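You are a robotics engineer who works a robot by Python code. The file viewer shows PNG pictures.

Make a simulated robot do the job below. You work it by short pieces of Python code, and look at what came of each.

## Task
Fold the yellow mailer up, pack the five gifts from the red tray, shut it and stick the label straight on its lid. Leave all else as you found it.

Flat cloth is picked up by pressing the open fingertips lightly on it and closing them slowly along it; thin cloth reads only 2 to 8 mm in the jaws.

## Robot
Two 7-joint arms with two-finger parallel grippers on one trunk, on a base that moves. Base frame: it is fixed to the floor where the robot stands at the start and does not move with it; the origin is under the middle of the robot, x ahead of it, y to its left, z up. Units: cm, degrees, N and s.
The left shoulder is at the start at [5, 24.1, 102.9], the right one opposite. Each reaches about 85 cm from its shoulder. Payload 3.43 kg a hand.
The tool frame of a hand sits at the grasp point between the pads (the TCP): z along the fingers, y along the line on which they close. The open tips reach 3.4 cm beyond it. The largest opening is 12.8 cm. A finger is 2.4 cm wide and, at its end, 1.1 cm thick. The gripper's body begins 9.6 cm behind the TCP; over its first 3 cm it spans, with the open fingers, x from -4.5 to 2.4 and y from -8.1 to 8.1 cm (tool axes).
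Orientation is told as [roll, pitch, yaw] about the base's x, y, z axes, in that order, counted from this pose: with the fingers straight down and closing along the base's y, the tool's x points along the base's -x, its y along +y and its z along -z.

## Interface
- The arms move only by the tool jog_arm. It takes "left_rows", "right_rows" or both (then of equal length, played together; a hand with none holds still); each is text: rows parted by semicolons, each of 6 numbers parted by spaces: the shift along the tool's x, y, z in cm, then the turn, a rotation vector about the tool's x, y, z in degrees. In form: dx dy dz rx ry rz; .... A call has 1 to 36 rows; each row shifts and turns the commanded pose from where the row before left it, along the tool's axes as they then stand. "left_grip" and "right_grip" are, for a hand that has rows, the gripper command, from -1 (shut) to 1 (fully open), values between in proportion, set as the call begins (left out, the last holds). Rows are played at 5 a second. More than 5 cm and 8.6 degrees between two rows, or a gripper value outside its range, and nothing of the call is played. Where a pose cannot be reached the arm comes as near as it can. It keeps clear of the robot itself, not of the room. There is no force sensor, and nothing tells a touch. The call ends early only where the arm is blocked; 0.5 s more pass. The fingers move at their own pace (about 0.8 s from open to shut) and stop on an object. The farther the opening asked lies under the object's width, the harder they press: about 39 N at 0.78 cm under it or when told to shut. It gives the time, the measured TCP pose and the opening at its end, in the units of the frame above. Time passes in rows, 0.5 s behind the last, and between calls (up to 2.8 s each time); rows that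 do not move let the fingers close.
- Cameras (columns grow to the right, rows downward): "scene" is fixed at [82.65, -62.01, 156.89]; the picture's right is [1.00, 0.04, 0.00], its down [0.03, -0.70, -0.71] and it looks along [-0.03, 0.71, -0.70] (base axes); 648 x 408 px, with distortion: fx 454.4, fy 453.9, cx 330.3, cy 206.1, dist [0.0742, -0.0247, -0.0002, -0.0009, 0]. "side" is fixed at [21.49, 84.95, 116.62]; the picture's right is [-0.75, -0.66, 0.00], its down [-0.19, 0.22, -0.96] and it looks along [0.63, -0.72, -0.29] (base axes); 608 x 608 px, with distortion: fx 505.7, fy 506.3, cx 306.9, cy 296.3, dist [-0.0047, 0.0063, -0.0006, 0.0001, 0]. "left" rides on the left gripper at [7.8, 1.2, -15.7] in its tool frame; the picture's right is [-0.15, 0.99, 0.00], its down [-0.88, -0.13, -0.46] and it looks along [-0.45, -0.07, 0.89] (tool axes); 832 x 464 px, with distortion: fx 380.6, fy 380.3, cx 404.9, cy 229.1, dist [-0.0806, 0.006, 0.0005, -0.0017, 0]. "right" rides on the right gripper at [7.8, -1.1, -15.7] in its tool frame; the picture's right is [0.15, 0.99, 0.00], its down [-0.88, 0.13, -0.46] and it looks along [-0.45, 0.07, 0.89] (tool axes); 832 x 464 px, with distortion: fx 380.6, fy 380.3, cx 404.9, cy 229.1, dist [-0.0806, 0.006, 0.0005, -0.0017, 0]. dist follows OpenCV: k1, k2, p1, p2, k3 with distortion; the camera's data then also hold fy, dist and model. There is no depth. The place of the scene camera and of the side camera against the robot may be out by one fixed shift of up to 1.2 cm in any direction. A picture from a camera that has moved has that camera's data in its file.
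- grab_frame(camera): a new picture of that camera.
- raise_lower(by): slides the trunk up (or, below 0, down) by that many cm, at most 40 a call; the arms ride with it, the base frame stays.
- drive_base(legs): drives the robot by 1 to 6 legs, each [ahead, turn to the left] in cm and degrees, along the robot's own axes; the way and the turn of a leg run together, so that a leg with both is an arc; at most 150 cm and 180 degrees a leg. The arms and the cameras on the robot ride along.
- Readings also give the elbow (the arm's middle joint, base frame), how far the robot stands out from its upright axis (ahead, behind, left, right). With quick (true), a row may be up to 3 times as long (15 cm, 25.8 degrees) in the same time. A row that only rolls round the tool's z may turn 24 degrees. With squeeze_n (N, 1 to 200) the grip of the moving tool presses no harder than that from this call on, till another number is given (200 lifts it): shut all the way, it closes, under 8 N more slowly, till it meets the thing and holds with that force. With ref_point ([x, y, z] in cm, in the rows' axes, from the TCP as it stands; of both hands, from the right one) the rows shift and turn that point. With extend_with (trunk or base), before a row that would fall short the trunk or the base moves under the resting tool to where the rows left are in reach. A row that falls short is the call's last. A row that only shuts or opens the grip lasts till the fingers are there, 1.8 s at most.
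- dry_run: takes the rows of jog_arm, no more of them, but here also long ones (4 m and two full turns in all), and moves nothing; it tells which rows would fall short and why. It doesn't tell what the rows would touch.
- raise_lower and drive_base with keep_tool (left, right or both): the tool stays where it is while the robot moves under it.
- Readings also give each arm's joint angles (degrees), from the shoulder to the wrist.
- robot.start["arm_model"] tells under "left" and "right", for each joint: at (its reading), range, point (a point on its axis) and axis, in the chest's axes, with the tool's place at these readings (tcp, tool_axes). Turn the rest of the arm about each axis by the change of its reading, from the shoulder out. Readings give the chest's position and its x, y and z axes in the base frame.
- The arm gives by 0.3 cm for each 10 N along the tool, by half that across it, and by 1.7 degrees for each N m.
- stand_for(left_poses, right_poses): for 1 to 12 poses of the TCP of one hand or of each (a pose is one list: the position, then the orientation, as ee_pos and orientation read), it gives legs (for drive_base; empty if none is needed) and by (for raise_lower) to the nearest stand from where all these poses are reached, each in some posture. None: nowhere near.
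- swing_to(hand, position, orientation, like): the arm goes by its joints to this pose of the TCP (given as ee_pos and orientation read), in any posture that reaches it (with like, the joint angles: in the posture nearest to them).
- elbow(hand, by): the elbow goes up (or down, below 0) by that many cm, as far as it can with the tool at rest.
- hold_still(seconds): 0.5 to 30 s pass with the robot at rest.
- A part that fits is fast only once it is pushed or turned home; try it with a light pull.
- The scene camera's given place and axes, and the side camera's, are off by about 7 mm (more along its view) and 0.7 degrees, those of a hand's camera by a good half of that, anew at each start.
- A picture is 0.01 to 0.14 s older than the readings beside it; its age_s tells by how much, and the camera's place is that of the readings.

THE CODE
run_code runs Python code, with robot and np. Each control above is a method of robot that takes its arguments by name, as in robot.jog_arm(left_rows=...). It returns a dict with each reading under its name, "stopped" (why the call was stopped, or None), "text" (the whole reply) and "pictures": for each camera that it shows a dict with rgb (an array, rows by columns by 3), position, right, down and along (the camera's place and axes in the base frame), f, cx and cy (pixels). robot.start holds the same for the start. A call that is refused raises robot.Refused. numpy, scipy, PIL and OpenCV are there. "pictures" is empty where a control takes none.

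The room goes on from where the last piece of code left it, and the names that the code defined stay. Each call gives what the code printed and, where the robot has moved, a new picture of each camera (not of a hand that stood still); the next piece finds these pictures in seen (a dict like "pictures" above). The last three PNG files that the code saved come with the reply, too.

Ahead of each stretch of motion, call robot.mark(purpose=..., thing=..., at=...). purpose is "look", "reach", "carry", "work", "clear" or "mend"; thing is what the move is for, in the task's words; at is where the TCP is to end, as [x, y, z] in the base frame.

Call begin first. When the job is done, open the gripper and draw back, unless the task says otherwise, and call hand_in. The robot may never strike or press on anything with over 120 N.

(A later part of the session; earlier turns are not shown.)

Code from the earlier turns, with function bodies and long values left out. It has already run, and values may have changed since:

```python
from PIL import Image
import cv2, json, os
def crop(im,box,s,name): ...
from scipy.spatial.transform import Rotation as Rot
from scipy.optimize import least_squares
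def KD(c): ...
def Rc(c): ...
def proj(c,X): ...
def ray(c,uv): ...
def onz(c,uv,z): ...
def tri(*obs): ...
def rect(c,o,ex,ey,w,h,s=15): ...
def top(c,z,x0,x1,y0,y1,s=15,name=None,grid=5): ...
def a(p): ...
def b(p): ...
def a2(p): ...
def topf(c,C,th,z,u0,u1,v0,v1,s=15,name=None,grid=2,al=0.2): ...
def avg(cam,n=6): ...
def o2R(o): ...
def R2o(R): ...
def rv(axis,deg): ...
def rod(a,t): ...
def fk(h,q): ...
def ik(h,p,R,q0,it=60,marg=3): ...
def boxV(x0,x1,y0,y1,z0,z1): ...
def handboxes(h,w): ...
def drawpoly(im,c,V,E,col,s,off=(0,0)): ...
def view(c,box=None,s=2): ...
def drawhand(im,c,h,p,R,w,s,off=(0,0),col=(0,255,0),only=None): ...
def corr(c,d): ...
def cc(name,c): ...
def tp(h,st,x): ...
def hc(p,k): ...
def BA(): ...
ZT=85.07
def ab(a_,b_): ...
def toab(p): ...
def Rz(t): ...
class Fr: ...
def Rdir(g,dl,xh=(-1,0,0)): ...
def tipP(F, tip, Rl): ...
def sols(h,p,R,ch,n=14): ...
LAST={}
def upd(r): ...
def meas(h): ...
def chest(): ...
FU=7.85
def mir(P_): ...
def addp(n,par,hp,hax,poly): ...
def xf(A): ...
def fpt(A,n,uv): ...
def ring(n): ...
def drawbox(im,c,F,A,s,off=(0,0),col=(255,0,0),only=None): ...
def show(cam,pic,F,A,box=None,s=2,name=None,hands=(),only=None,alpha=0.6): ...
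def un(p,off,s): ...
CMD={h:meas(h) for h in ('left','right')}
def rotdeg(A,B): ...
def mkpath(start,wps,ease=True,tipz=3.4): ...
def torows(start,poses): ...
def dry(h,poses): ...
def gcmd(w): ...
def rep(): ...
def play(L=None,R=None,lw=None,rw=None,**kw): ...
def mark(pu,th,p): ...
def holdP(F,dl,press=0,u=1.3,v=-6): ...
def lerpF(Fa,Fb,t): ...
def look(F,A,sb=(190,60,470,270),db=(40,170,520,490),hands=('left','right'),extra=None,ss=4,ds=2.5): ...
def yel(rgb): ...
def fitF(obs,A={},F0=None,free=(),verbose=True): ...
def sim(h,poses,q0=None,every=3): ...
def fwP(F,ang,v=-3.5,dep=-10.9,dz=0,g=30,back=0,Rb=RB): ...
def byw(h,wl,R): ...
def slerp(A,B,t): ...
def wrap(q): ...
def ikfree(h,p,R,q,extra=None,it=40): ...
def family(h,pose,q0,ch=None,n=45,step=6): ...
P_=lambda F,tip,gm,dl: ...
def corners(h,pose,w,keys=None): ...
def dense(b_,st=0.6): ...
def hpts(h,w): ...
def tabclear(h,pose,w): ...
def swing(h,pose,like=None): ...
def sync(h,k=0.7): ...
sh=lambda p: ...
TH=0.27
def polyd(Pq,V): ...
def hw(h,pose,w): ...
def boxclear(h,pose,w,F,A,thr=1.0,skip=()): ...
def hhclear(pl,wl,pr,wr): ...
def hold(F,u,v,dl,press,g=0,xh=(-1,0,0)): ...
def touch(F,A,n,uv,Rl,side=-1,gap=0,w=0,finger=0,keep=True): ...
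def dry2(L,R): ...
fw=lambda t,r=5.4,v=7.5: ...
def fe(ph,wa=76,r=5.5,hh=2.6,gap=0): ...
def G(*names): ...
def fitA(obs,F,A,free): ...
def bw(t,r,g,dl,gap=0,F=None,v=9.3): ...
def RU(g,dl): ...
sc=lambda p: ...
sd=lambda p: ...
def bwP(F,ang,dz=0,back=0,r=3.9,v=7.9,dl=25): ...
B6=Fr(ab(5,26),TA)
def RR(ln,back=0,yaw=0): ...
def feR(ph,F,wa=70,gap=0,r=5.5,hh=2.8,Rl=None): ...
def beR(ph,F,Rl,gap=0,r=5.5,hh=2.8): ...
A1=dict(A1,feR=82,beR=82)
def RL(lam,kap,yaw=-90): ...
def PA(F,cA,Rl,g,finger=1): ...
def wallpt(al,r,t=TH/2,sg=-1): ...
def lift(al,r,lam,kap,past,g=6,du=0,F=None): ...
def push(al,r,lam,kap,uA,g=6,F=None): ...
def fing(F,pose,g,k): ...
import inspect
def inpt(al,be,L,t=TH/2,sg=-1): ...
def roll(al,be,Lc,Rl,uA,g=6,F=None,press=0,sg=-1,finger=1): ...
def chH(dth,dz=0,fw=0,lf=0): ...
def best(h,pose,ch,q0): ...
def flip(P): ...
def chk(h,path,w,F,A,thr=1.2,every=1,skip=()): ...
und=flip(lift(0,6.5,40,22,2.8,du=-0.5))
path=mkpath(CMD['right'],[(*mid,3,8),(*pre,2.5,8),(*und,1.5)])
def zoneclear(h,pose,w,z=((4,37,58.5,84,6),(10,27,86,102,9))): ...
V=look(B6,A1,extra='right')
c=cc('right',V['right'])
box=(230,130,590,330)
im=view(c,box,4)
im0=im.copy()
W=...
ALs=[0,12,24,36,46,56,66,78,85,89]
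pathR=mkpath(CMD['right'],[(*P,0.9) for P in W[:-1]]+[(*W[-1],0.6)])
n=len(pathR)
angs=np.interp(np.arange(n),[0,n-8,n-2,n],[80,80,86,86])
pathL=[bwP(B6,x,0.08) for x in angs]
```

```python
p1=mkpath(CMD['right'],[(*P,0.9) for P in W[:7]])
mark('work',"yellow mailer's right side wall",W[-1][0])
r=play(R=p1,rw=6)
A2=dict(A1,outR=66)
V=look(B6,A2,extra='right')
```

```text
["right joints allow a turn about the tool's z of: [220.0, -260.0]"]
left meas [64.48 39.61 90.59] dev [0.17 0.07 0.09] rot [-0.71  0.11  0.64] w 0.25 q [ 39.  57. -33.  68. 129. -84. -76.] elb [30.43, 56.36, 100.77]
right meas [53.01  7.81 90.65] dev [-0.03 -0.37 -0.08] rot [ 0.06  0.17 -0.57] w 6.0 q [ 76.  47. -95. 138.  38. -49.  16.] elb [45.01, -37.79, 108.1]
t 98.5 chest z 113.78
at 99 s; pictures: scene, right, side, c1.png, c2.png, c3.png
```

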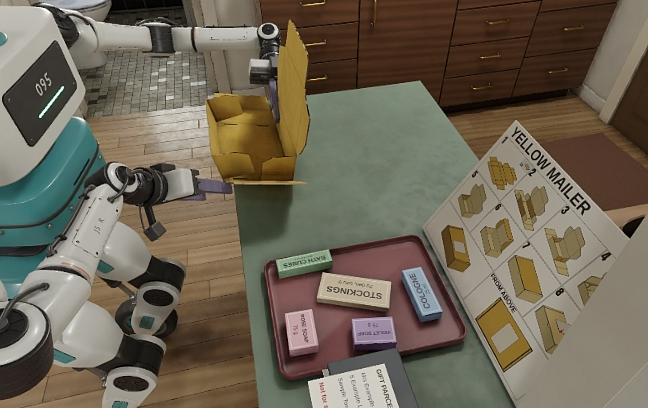

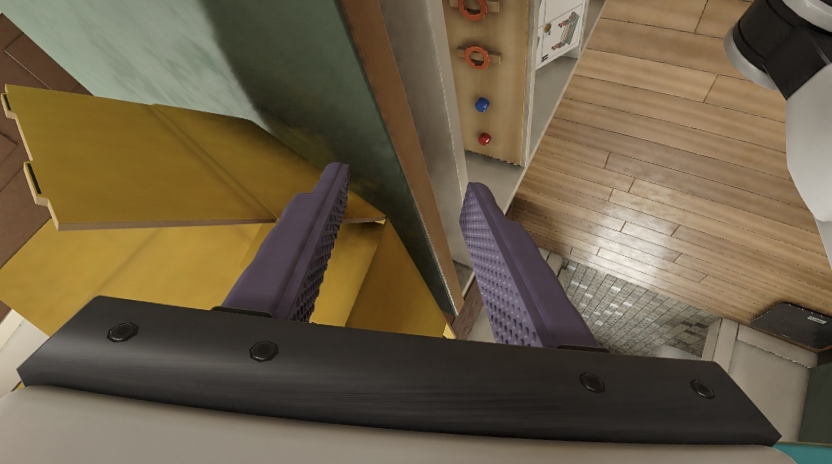

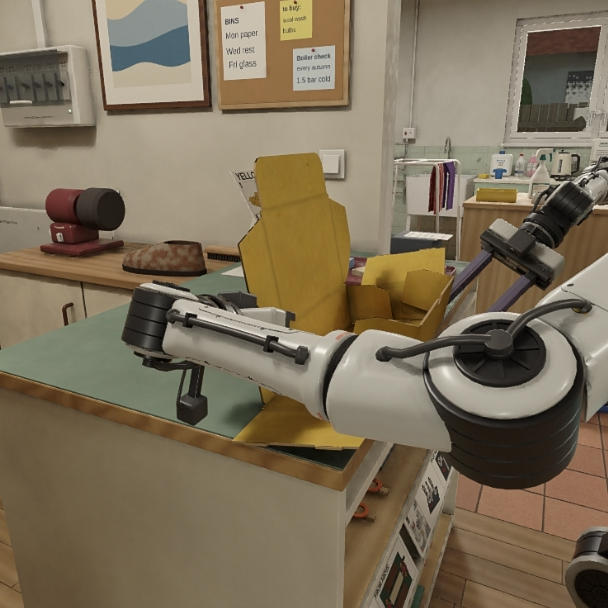

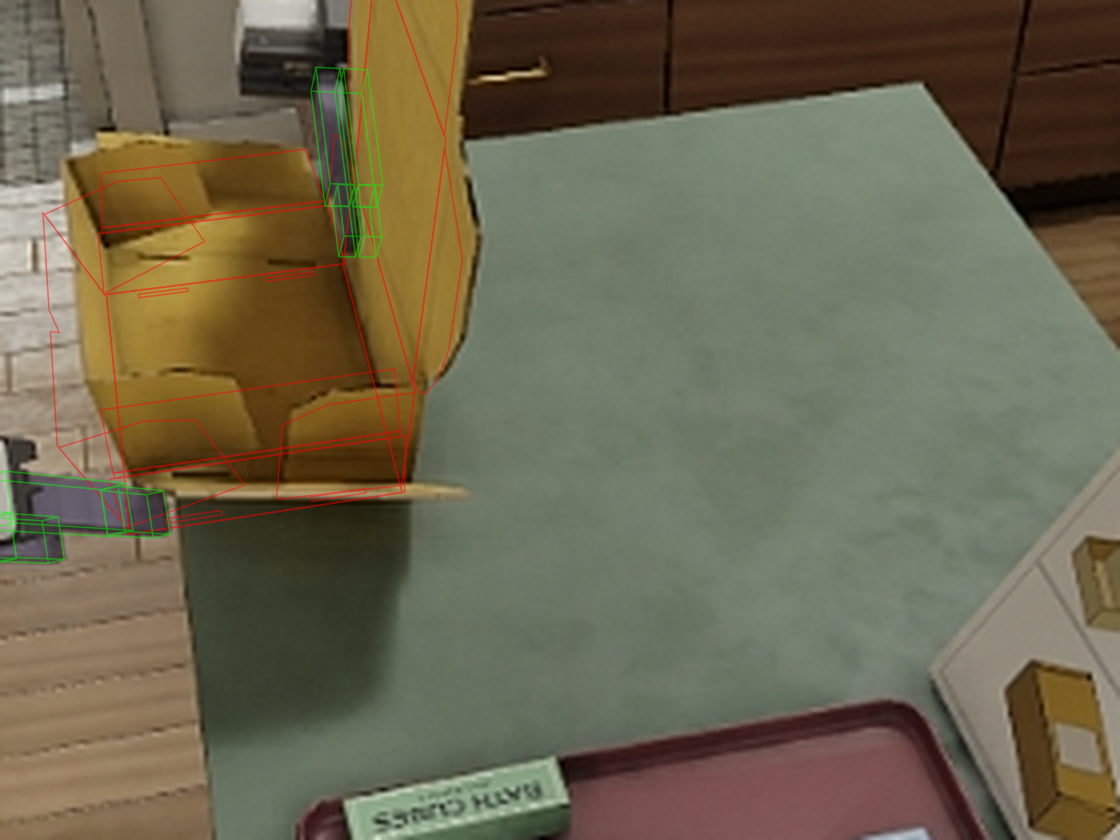

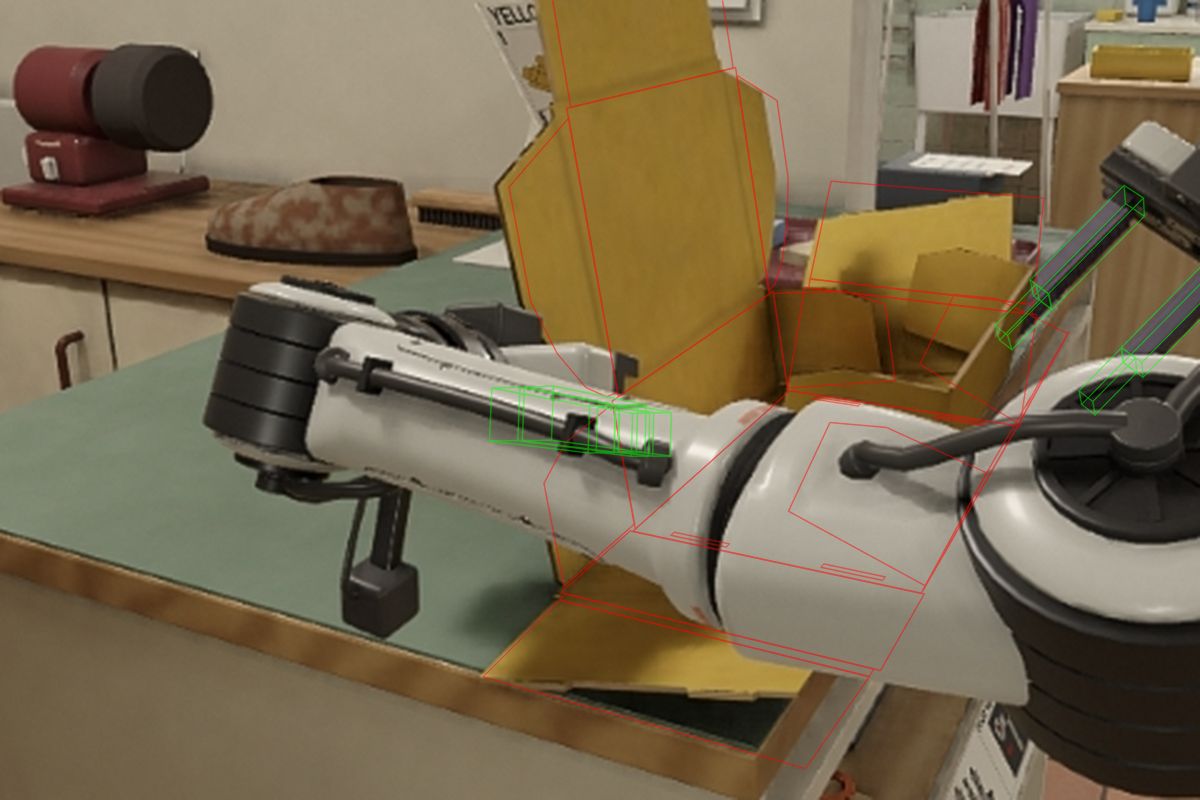

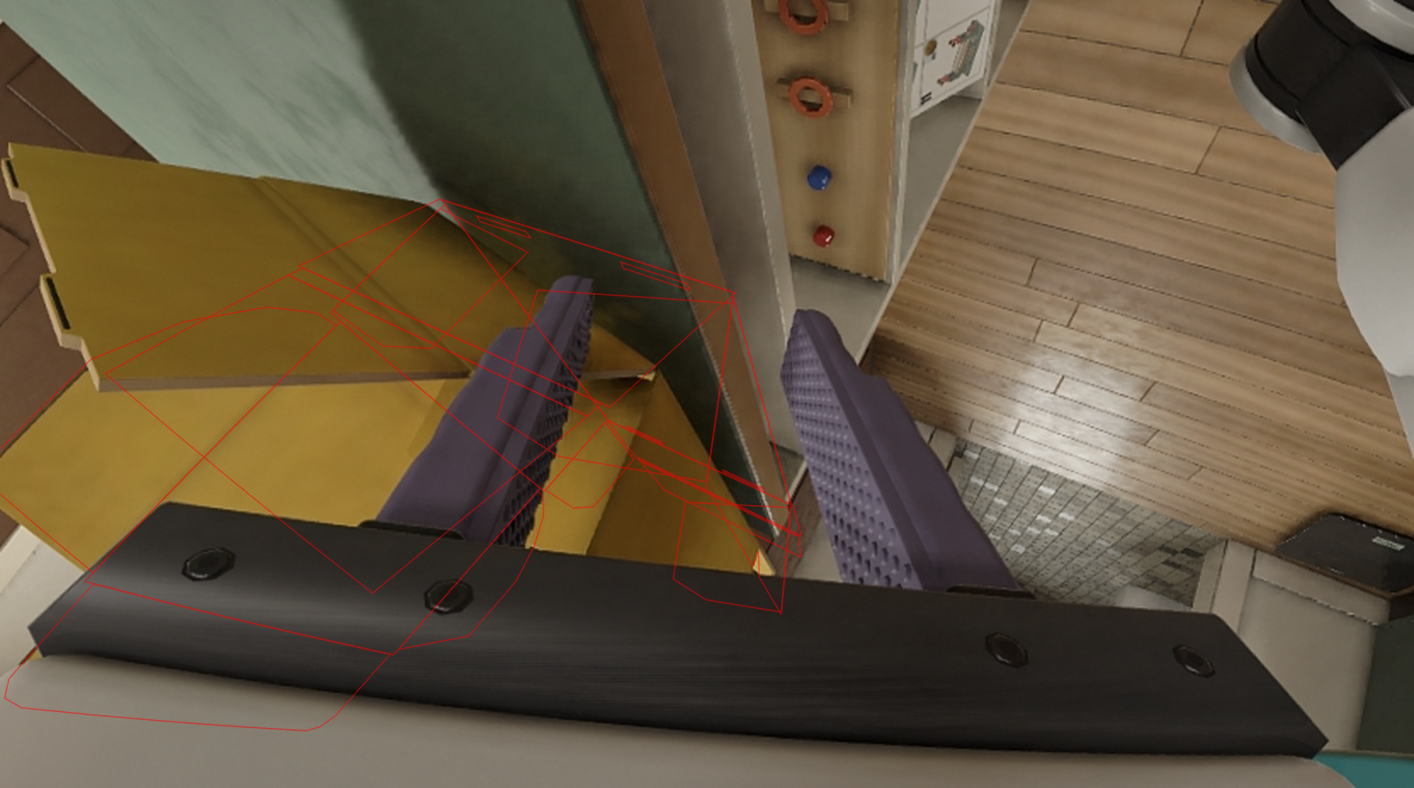

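```python
def F6(F0,x):
    """F0 shifted by x[:3] and turned by rotvec x[3:6] (deg) about the middle of the back crease, in F0's axes"""
    F=Fr(F0.c[:2],F0.th); hp=np.array([FU,0,-TH/2]); Rr=Rot.from_rotvec(np.radians(x[3:6])).as_matrix()
    F.R=F0.R@Rr; F.c=F0.w(hp+np.array(x[:3])-Rr@hp); return F
def fit6(obs,F0,A,free,x0=(0,0,0,0,0,0),wz=(0,0,2,1,0,0)):
    cs={id(o[1]):cc(o[0],o[1]) for o in obs}
    def un_(x):
        A2=dict(A)
        for k,val in zip(free,x[6:]):
            for kk in k.split('+'): A2[kk]=val
        return F6(F0,x[:6]),A2
    def res(x):
        F,A2=un_(x); T=xf(A2)
        return np.concatenate([proj(cs[id(o[1])],F.w(T[o[2]][0]@np.r_[o[3],0][:3]+T[o[2]][1]))-o[4] for o in obs]+[np.array(wz)*x[:6]])
    s=least_squares(res,np.r_[x0,[A.get(k.split('+')[0],0) for k in free]],loss='soft_l1'); F,A2=un_(s.x)
    print('x',s.x[:6].round(2),{k:round(float(v),1) for k,v in zip(free,s.x[6:])},'res',np.round(s.fun[:-6],1)); return F,A2
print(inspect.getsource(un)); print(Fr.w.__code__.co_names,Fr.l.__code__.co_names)
s1=lambda p:un(p,(190,60),4); s2=lambda p:un(p,(40,170),2.5)
R_,S_,D_=V['right'],V['scene'],V['side']
obs=[('right',R_,'inR',(7.35,-27.1,-TH),sh((14,146))),('right',R_,'inR',(-7.35,-27.1,-TH),sh((100,379))),('right',R_,'outR',(-8,-12,-TH),sh((655,372))),('right',R_,'outR',(8,-19.35,-TH),sh((268,178))),('right',R_,'outR',(8,-12,-TH),sh((425,202))),
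('scene',S_,'front',(-15.2,11.7),s1((64,159))),('scene',S_,'front',(-15.2,-11.7),s1((88,380))),('scene',S_,'floor',(-7.85,11.7),s1((107,246))),('scene',S_,'inR',(7.35,-27.1),s1((471,493))),('scene',S_,'back',(15.1,-11.7),s1((425,386))),
('side',D_,'inR',(-7.35,-27.1),s2((1013,196))),('side',D_,'inL',(7.35,27.1),s2((484,677))),('side',D_,'lid',(30.4,11),s2((553,110))),('side',D_,'lid',(30.4,-11),s2((722,69))),('side',D_,'front',(-15.2,-11.7),s2((1034,268)))]
Fx,Ax=fit6(obs,B6,dict(A1,outR=40,back=90),['outR','rollR+inR','front','back','lid'],x0=(0,0,0,0,10,0))
show('scene',S_,Fx,Ax,(190,60,470,270),4,'c1.png',alpha=.5); show('side',D_,Fx,Ax,(40,170,520,490),2.5,'c2.png',alpha=.5); show('right',R_,Fx,Ax,None,1.7,'c3.png',alpha=.5)
print(Fx.l(B6.w(fing(B6,meas('right'),6,-1))),boxclear('right',meas('right'),6,Fx,Ax))
```

```text
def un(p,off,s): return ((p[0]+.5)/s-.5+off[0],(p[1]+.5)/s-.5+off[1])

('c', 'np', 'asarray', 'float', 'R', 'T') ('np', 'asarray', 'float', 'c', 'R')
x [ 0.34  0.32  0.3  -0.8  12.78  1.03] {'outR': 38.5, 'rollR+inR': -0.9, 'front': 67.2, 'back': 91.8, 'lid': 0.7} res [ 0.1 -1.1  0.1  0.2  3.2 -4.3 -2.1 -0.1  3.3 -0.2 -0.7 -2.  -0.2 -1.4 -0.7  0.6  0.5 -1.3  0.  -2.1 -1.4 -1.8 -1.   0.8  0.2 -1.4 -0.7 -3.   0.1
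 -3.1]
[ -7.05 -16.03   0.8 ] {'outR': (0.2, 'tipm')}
at 99 s; pictures: c1.png, c2.png, c3.png
```

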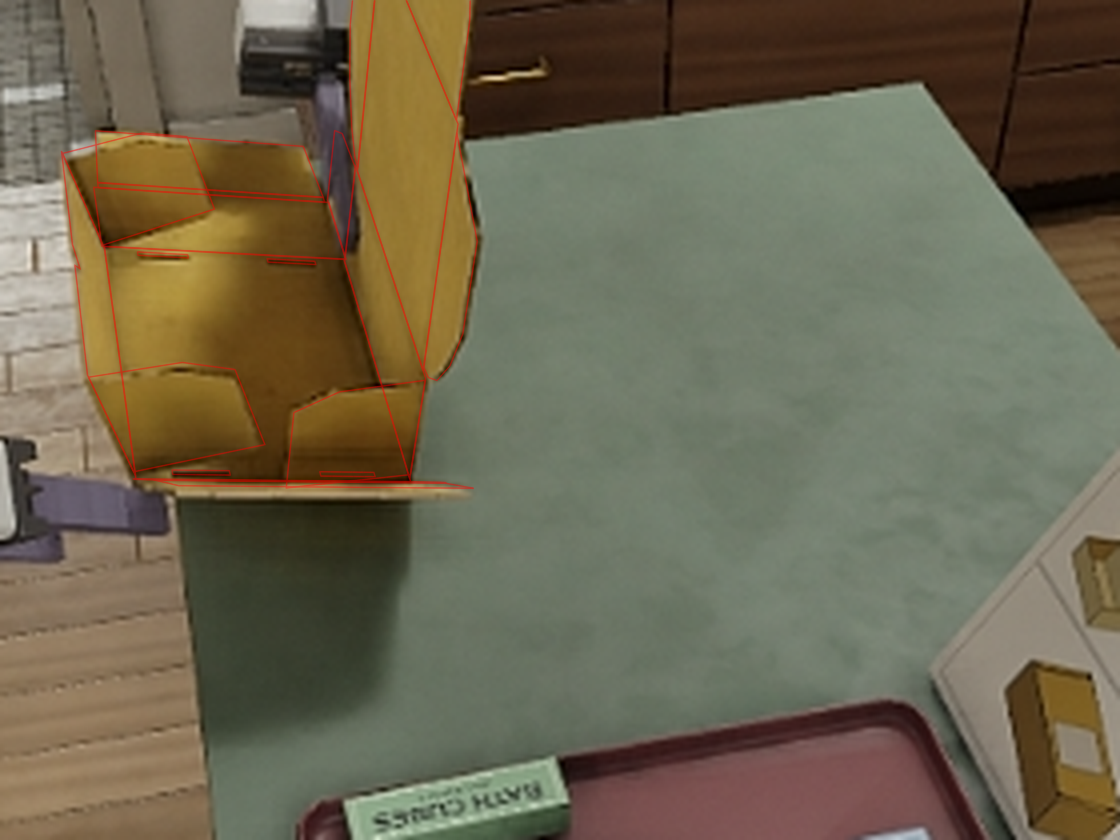

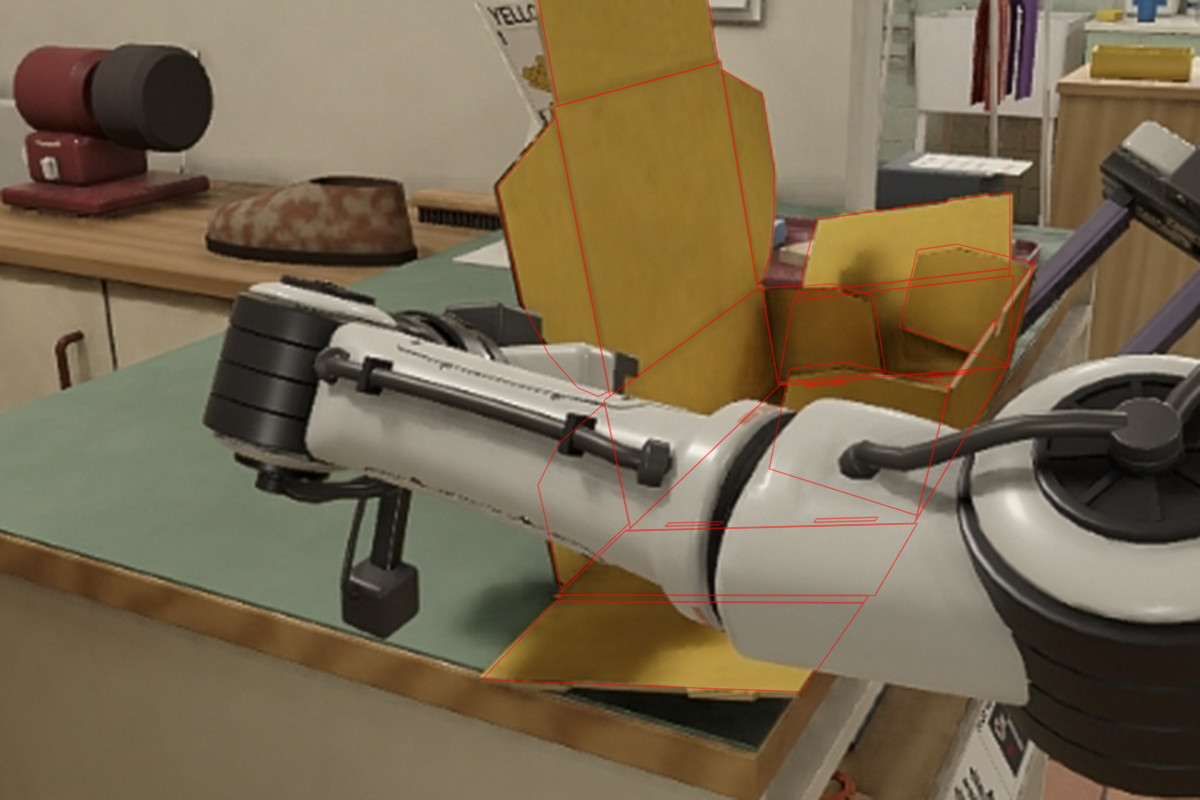

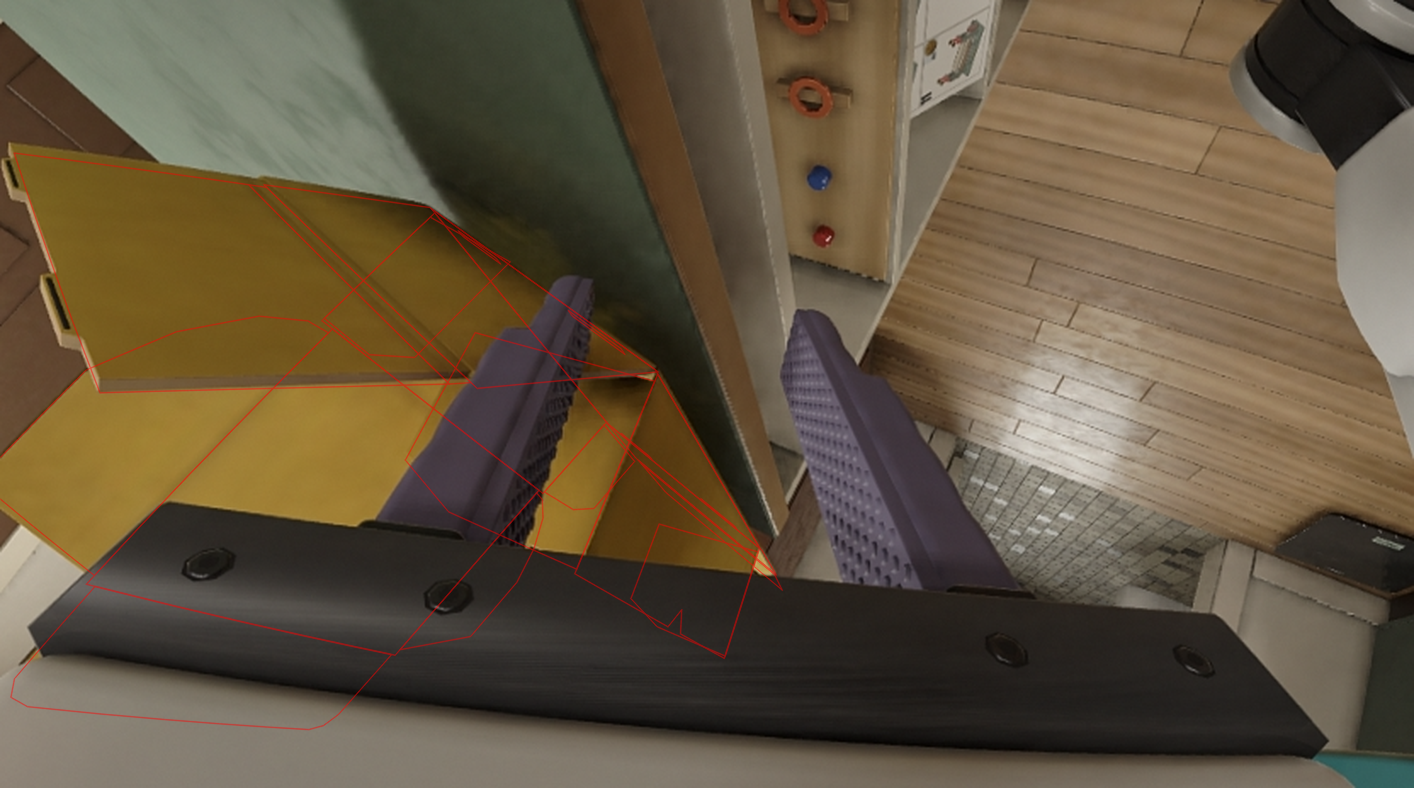

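```python
def tiltF(phi,yaw=0,F0=None): 
    F0=F0 or B6; F=F6(F0,[0,0,0,0,phi,0]); piv=F0.w([8.4,9,0]); Rr=Rz(yaw); F.c=piv+Rr@(F.c-piv); F.R=Rr@F.R; return F
def onflap(F,al,be,L,uA,Rl,g,press=0,F0=None):
    """unflipped hand frame Rl (given in F0's axes); finger A's +x tip edge touches the flap L past the second roll crease"""
    F0=F0 or B6; Rf=F.R.T@F0.R@Rl
    if L>=0: p,d,n=inpt(al,be,L)
    else: p=wallpt(al,8+L); n=wallpt(al,8+L,1+TH/2)-p
    sy=-np.tanh(8*(Rf[:,1]@n)); rr=0.08*(abs(Rf[:,0]@n)+abs(Rf[:,1]@n)+abs(Rf[:,2]@n)-1)
    cA=p-1.12*Rf[:,0]-0.47*sy*Rf[:,1]+n*(0.08*abs(Rf[:,0]@n)+0.08*abs(Rf[:,1]@n)-rr-press); cA[0]=uA
    return flip(PA(F,cA,Rf,g))
def AA(al,be,**k): return dict(A1,outR=al,rollR=be/2,inR=be/2,**k)
ST=[(10,1,47,4,-2.0,-5.6,82),(7.5,.7,50,16,1.2,-4.8,84),(3,.4,56,23,1.2,-4.7,85.5),(0,.3,63,26,1.2,-4.7,86),(0,.2,72,31,1.2,-4.7,86)]
W=[];
for phi,yw,al,be,L,uA,th in ST:
    F=tiltF(phi,yw); P=onflap(F,al,be,L,uA,RL(40,32),7); W.append(P)
    print(al,fing(B6,P,7,-1).round(2),fing(B6,P,7,1).round(2),boxclear('right',P,7,F,AA(al,be,back=th+phi),1.2))
print(fing(B6,CMD['right'],6,-1))
pathR=mkpath(CMD['right'],[(*P,0.8) for P in W]); n=len(pathR); print(n)
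tips=np.array([B6.l(P[0]) for P in pathR]); idx=[int(np.linalg.norm(tips-B6.l(P[0]),axis=1).argmin()) for P in W]; print(idx)
angs=np.interp(np.arange(n),[-1]+idx,[80]+[s[-1] for s in ST]); pathL=[bwP(B6,x,0.08) for x in angs]
dry2(pathL,pathR); q=sim('right',pathR,every=3)
```

```text
47 [ -4.36 -17.21   5.5 ] [-11.23 -14.45   2.21] {'outR': (0.0, 'tipm'), 'rollR': (0.0, 'tipm'), 'inR': (0.0, 'tipm')}
50 [ -3.48 -18.86   8.12] [-10.35 -16.1    4.83] {'rollR': (0.9, 'tipm'), 'inR': (0.0, 'tipm')}
56 [ -4.11 -17.87   7.83] [-10.98 -15.11   4.55] {'rollR': (0.9, 'tipm'), 'inR': (0.0, 'tipm')}
63 [ -4.57 -16.77   7.71] [-11.43 -14.02   4.42] {'rollR': (0.8, 'tipm'), 'inR': (0.0, 'tipm')}
72 [ -4.62 -15.25   8.18] [-11.48 -12.49   4.89] {'front': (0.6, 'tipp'), 'feR': (0.9, 'tipp'), 'outR': (1.1, 'tipm'), 'rollR': (0.6, 'tipm'), 'inR': (0.0, 'tipm')}
[ -5.7  -15.55   4.66]
13
[2, 6, 8, 9, 12]
every row is in reach
0 [ 76.  47. -95. 137.  39. -48.  15.] elb [ 27. -45.  -5.] wr [ 28. -15.  -8.] 0.0 0.0
3 [ 80.  50. -95. 136.  45. -45.  11.] elb [ 26. -47.  -4.] wr [ 29. -17.  -6.] 0.0 0.0
6 [ 84.  52. -94. 136.  52. -44.   7.] elb [ 25. -47.  -2.] wr [ 30. -18.  -5.] 0.0 0.0
9 [ 82.  49. -94. 138.  47. -47.  12.] elb [ 27. -46.  -3.] wr [ 29. -16.  -5.] 0.0 0.0
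12 [ 82.  45. -93. 138.  46. -50.  16.] elb [ 28. -45.  -3.] wr [ 29. -15.  -4.] 0.0 0.0
at 99 s; pictures: scene, side
```

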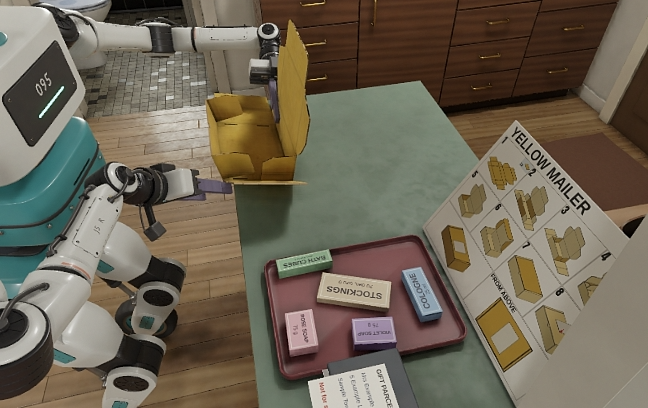

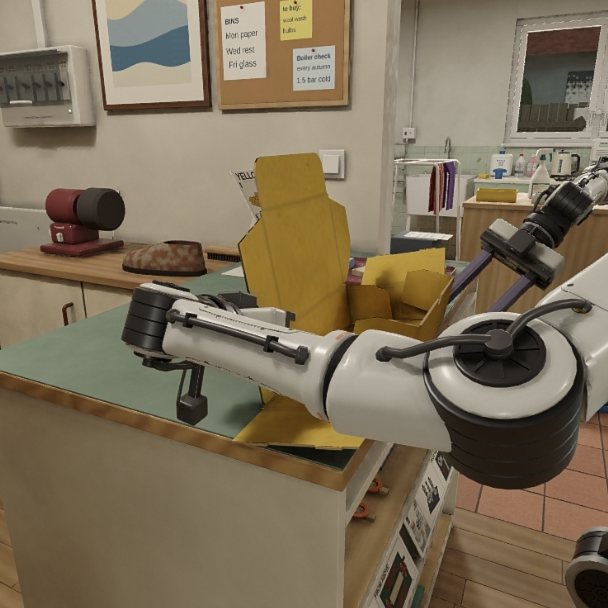

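```python
W2=W[1:]; th2=[s[-1] for s in ST][1:]
pathR=mkpath(CMD['right'],[(*W2[0],1.1)]+[(*P,0.8) for P in W2[1:]]); n=len(pathR)
tips=np.array([B6.l(P[0]) for P in pathR]); idx=[int(np.linalg.norm(tips-B6.l(P[0]),axis=1).argmin()) for P in W2]; print(n,idx)
angs=np.interp(np.arange(n),[-1]+idx,[80]+th2); pathL=[bwP(B6,x,0.08) for x in angs]
r=play(L=pathL,R=pathR,lw=0,rw=7)
A2=AA(72,31,back=86,beR=88)
V=look(B6,A2,extra='right')
```

```text
11 [4, 6, 7, 10]
["left joints allow a turn about the tool's z of: [100.0, -260.0]", "right joints allow a turn about the tool's z of: [220.0, -270.0]"]
left meas [64.02 39.35 90.64] dev [ 0.25 -0.04  0.07] rot [-0.16  0.12 -0.17] w 0.26 q [ 35.  59. -31.  73. 128. -81. -81.] elb [28.93, 56.88, 101.24]
right meas [53.63  8.59 93.87] dev [ 0.08 -0.22 -0.18] rot [ 0.25  0.23 -0.37] w 7.03 q [ 81.  46. -93. 138.  45. -50.  16.] elb [45.83, -37.14, 110.6]
t 101.0 chest z 114.04
at 101 s; pictures: scene, right, left, side, c1.png, c2.png, c3.png
```

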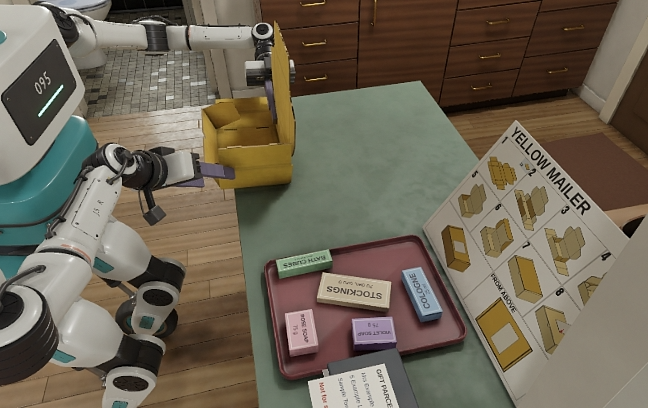

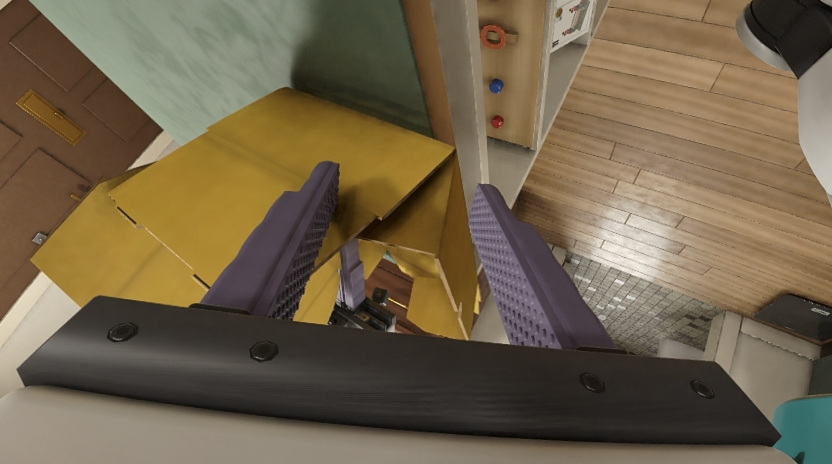

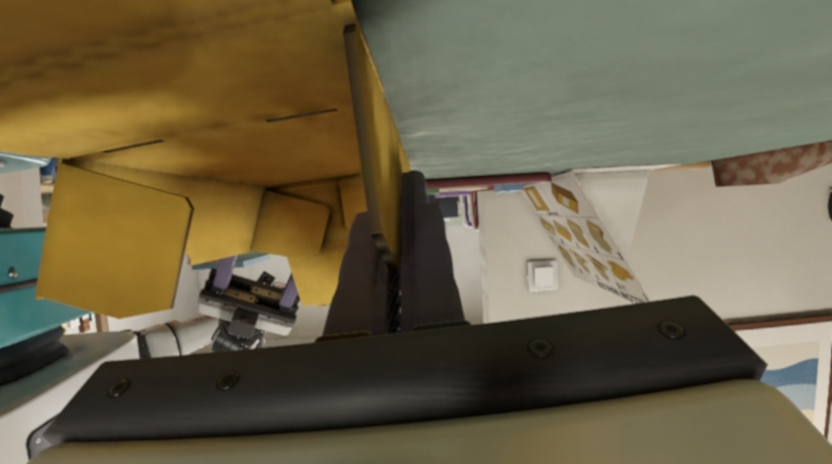

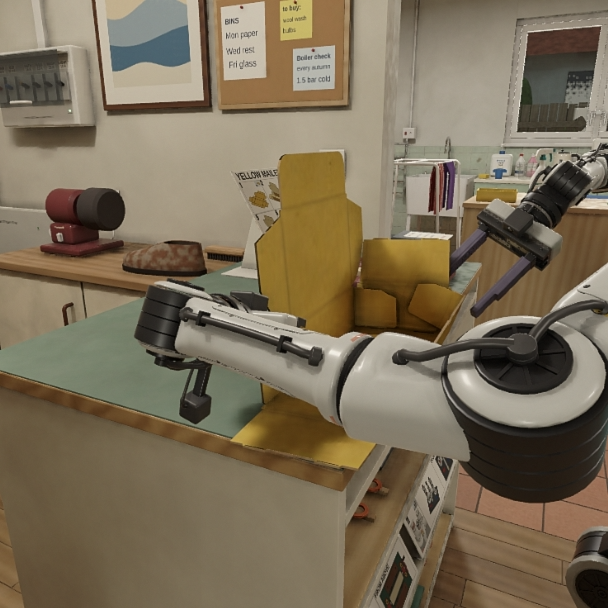

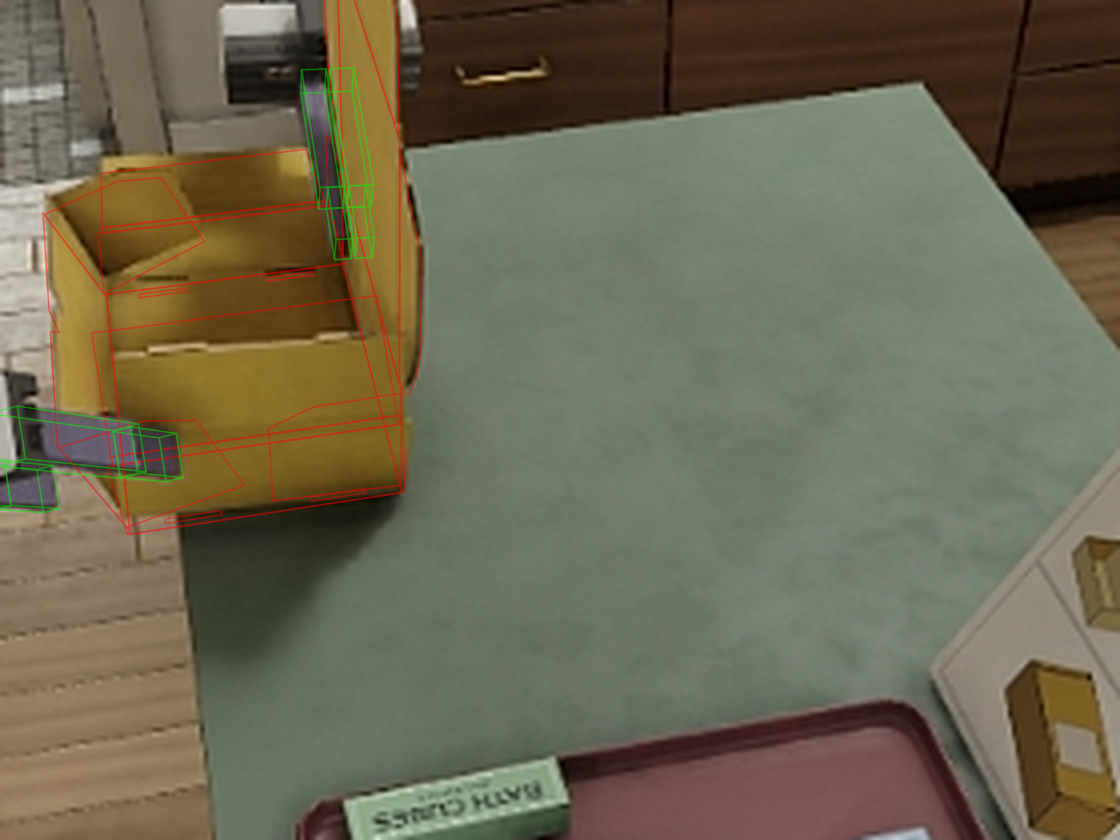

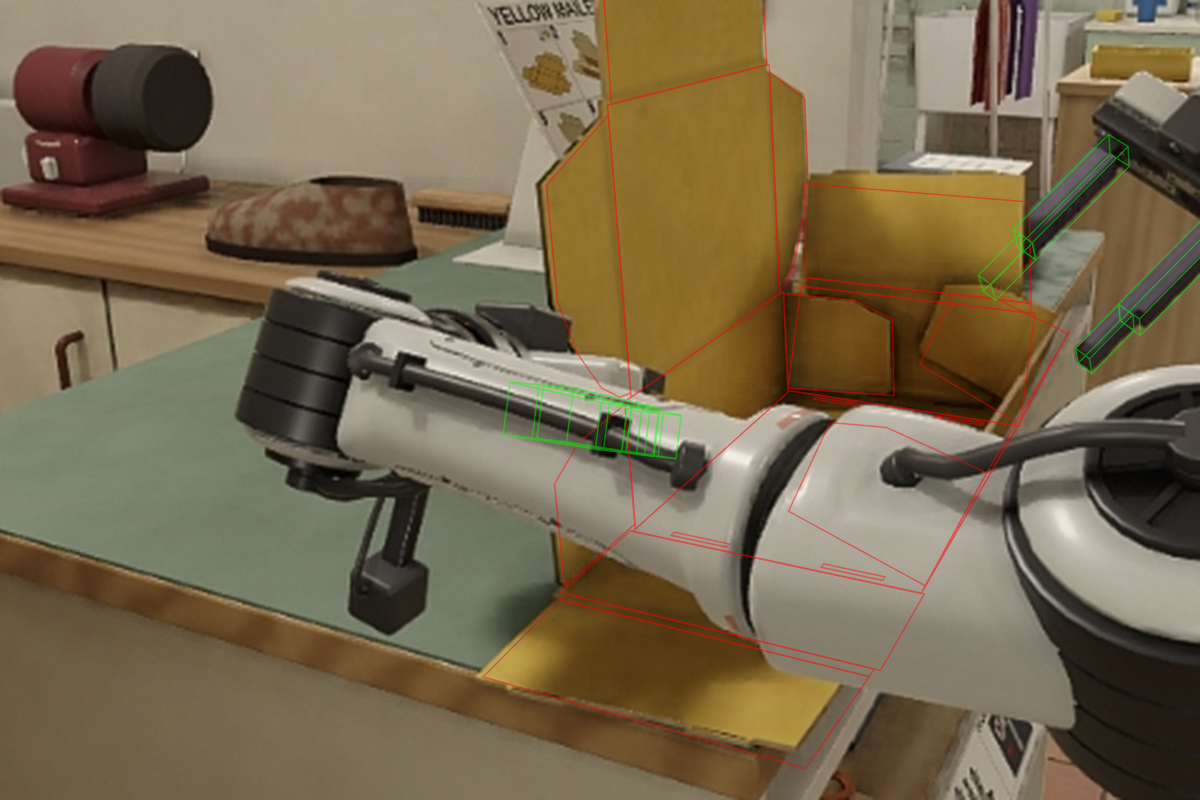

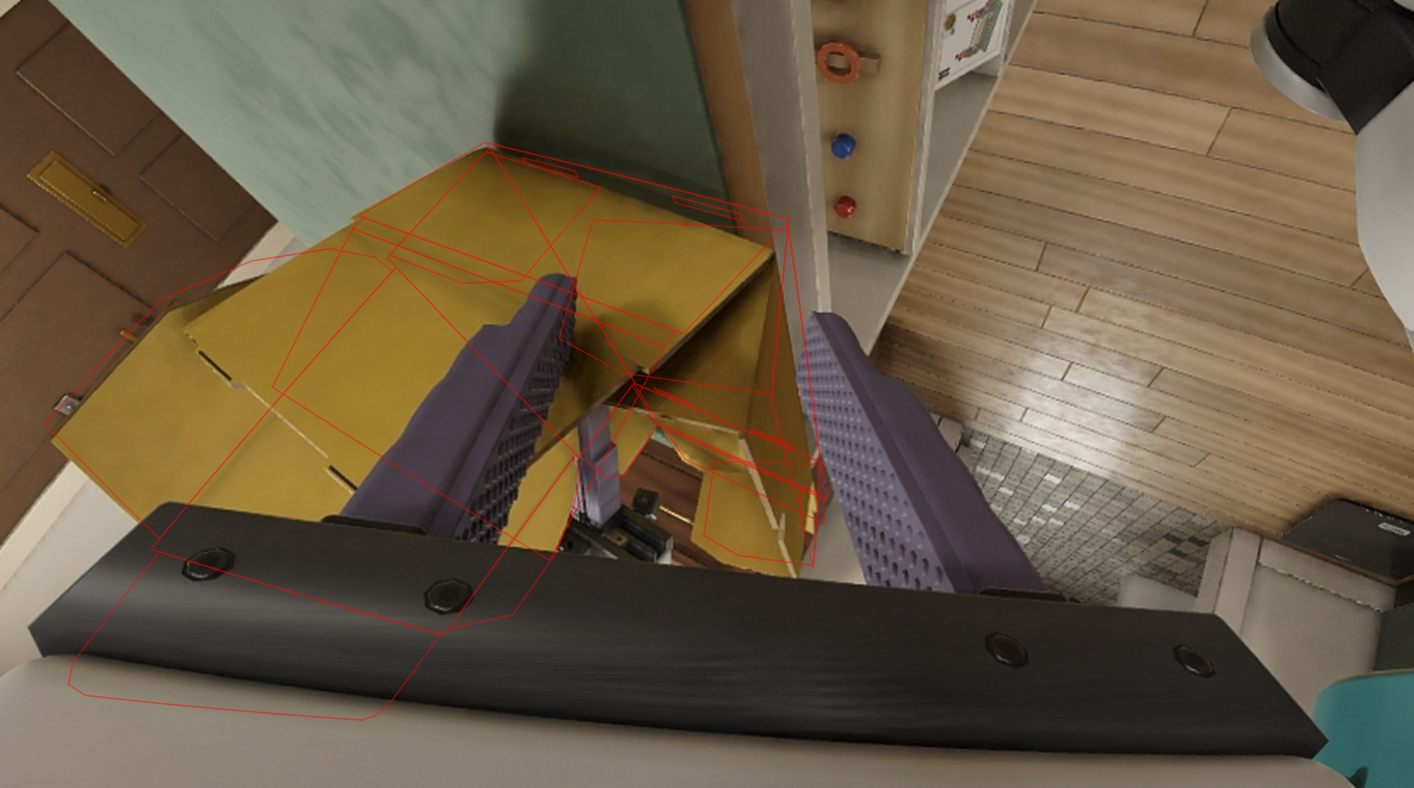

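```python
V.update(G('left'))
R_,S_,D_,L_=V['right'],V['scene'],V['side'],V['left']
obs=[('right',R_,'inR',(7.35,-27.1,-TH),sh((185,332))),('right',R_,'outR',(-8,-12,-TH),sh((772,250))),('right',R_,'outR',(8,-19.35,-TH),sh((353,217))),('right',R_,'outR',(8,-12,-TH),sh((486,147))),('right',R_,'outR',(-8,-19.35,-TH),sh((645,369))),('right',R_,'front',(-15.2,-11.7),sh((746,432))),
('scene',S_,'front',(-15.2,11.7),s1((47,198))),('scene',S_,'floor',(-7.85,11.7),s1((105,279))),('scene',S_,'inR',(-7.35,-27.1),s1((115,353))),
('side',D_,'inR',(-7.35,-27.1),s2((1025,176))),('side',D_,'inR',(7.35,-27.1),s2((808,174))),('side',D_,'inL',(7.35,27.1),s2((482,677))),('side',D_,'inL',(-7.35,27.1),s2((797,745))),('side',D_,'lid',(30.4,11),s2((603,104))),('side',D_,'lid',(30.4,-11),s2((768,66))),('side',D_,'front',(-15.2,-11.7),s2((1055,309)))]
Fx,Ax=fit6(obs,B6,dict(A1,outR=70,back=90,beR=88),['outR','rollR+inR','front','back','lid'],x0=(0,0,0,0,4,0))
show('left',L_,Fx,Ax,(20,60,440,340),3.3,'c1.png',alpha=.35); show('side',D_,Fx,Ax,(320,180,500,350),6,'c2.png',alpha=.35); show('right',R_,Fx,Ax,(20,60,540,360),2.7,'c3.png',alpha=.35)
print(Fx.l(B6.w(fing(B6,meas('right'),7,-1))),boxclear('right',meas('right'),7,Fx,Ax))
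```

```text
x [ 0.07  0.43  0.18 -0.06  4.26 -0.08] {'outR': 73.0, 'rollR+inR': 0.2, 'front': 65.7, 'back': 80.7, 'lid': 14.6} res [ 0.  -0.6  0.8 -1.7  0.1  1.5 -1.  -0.6  1.3 -1.4 -0.6  3.3 -1.1 -2.4 -0.2 -0.9 -0.2 -1.3 -1.6 -1.3 -1.2 -0.5 -3.   0.1  0.4  0.   0.2  0.5 -0.3
 -0.8  3.9  0.6]
[ -5.2  -15.97   6.85] {'outR': (0.6, 'tipm'), 'rollR': (0.3, 'tipm'), 'inR': (0.3, 'tipm')}
at 101 s; pictures: c1.png, c2.png, c3.png
```

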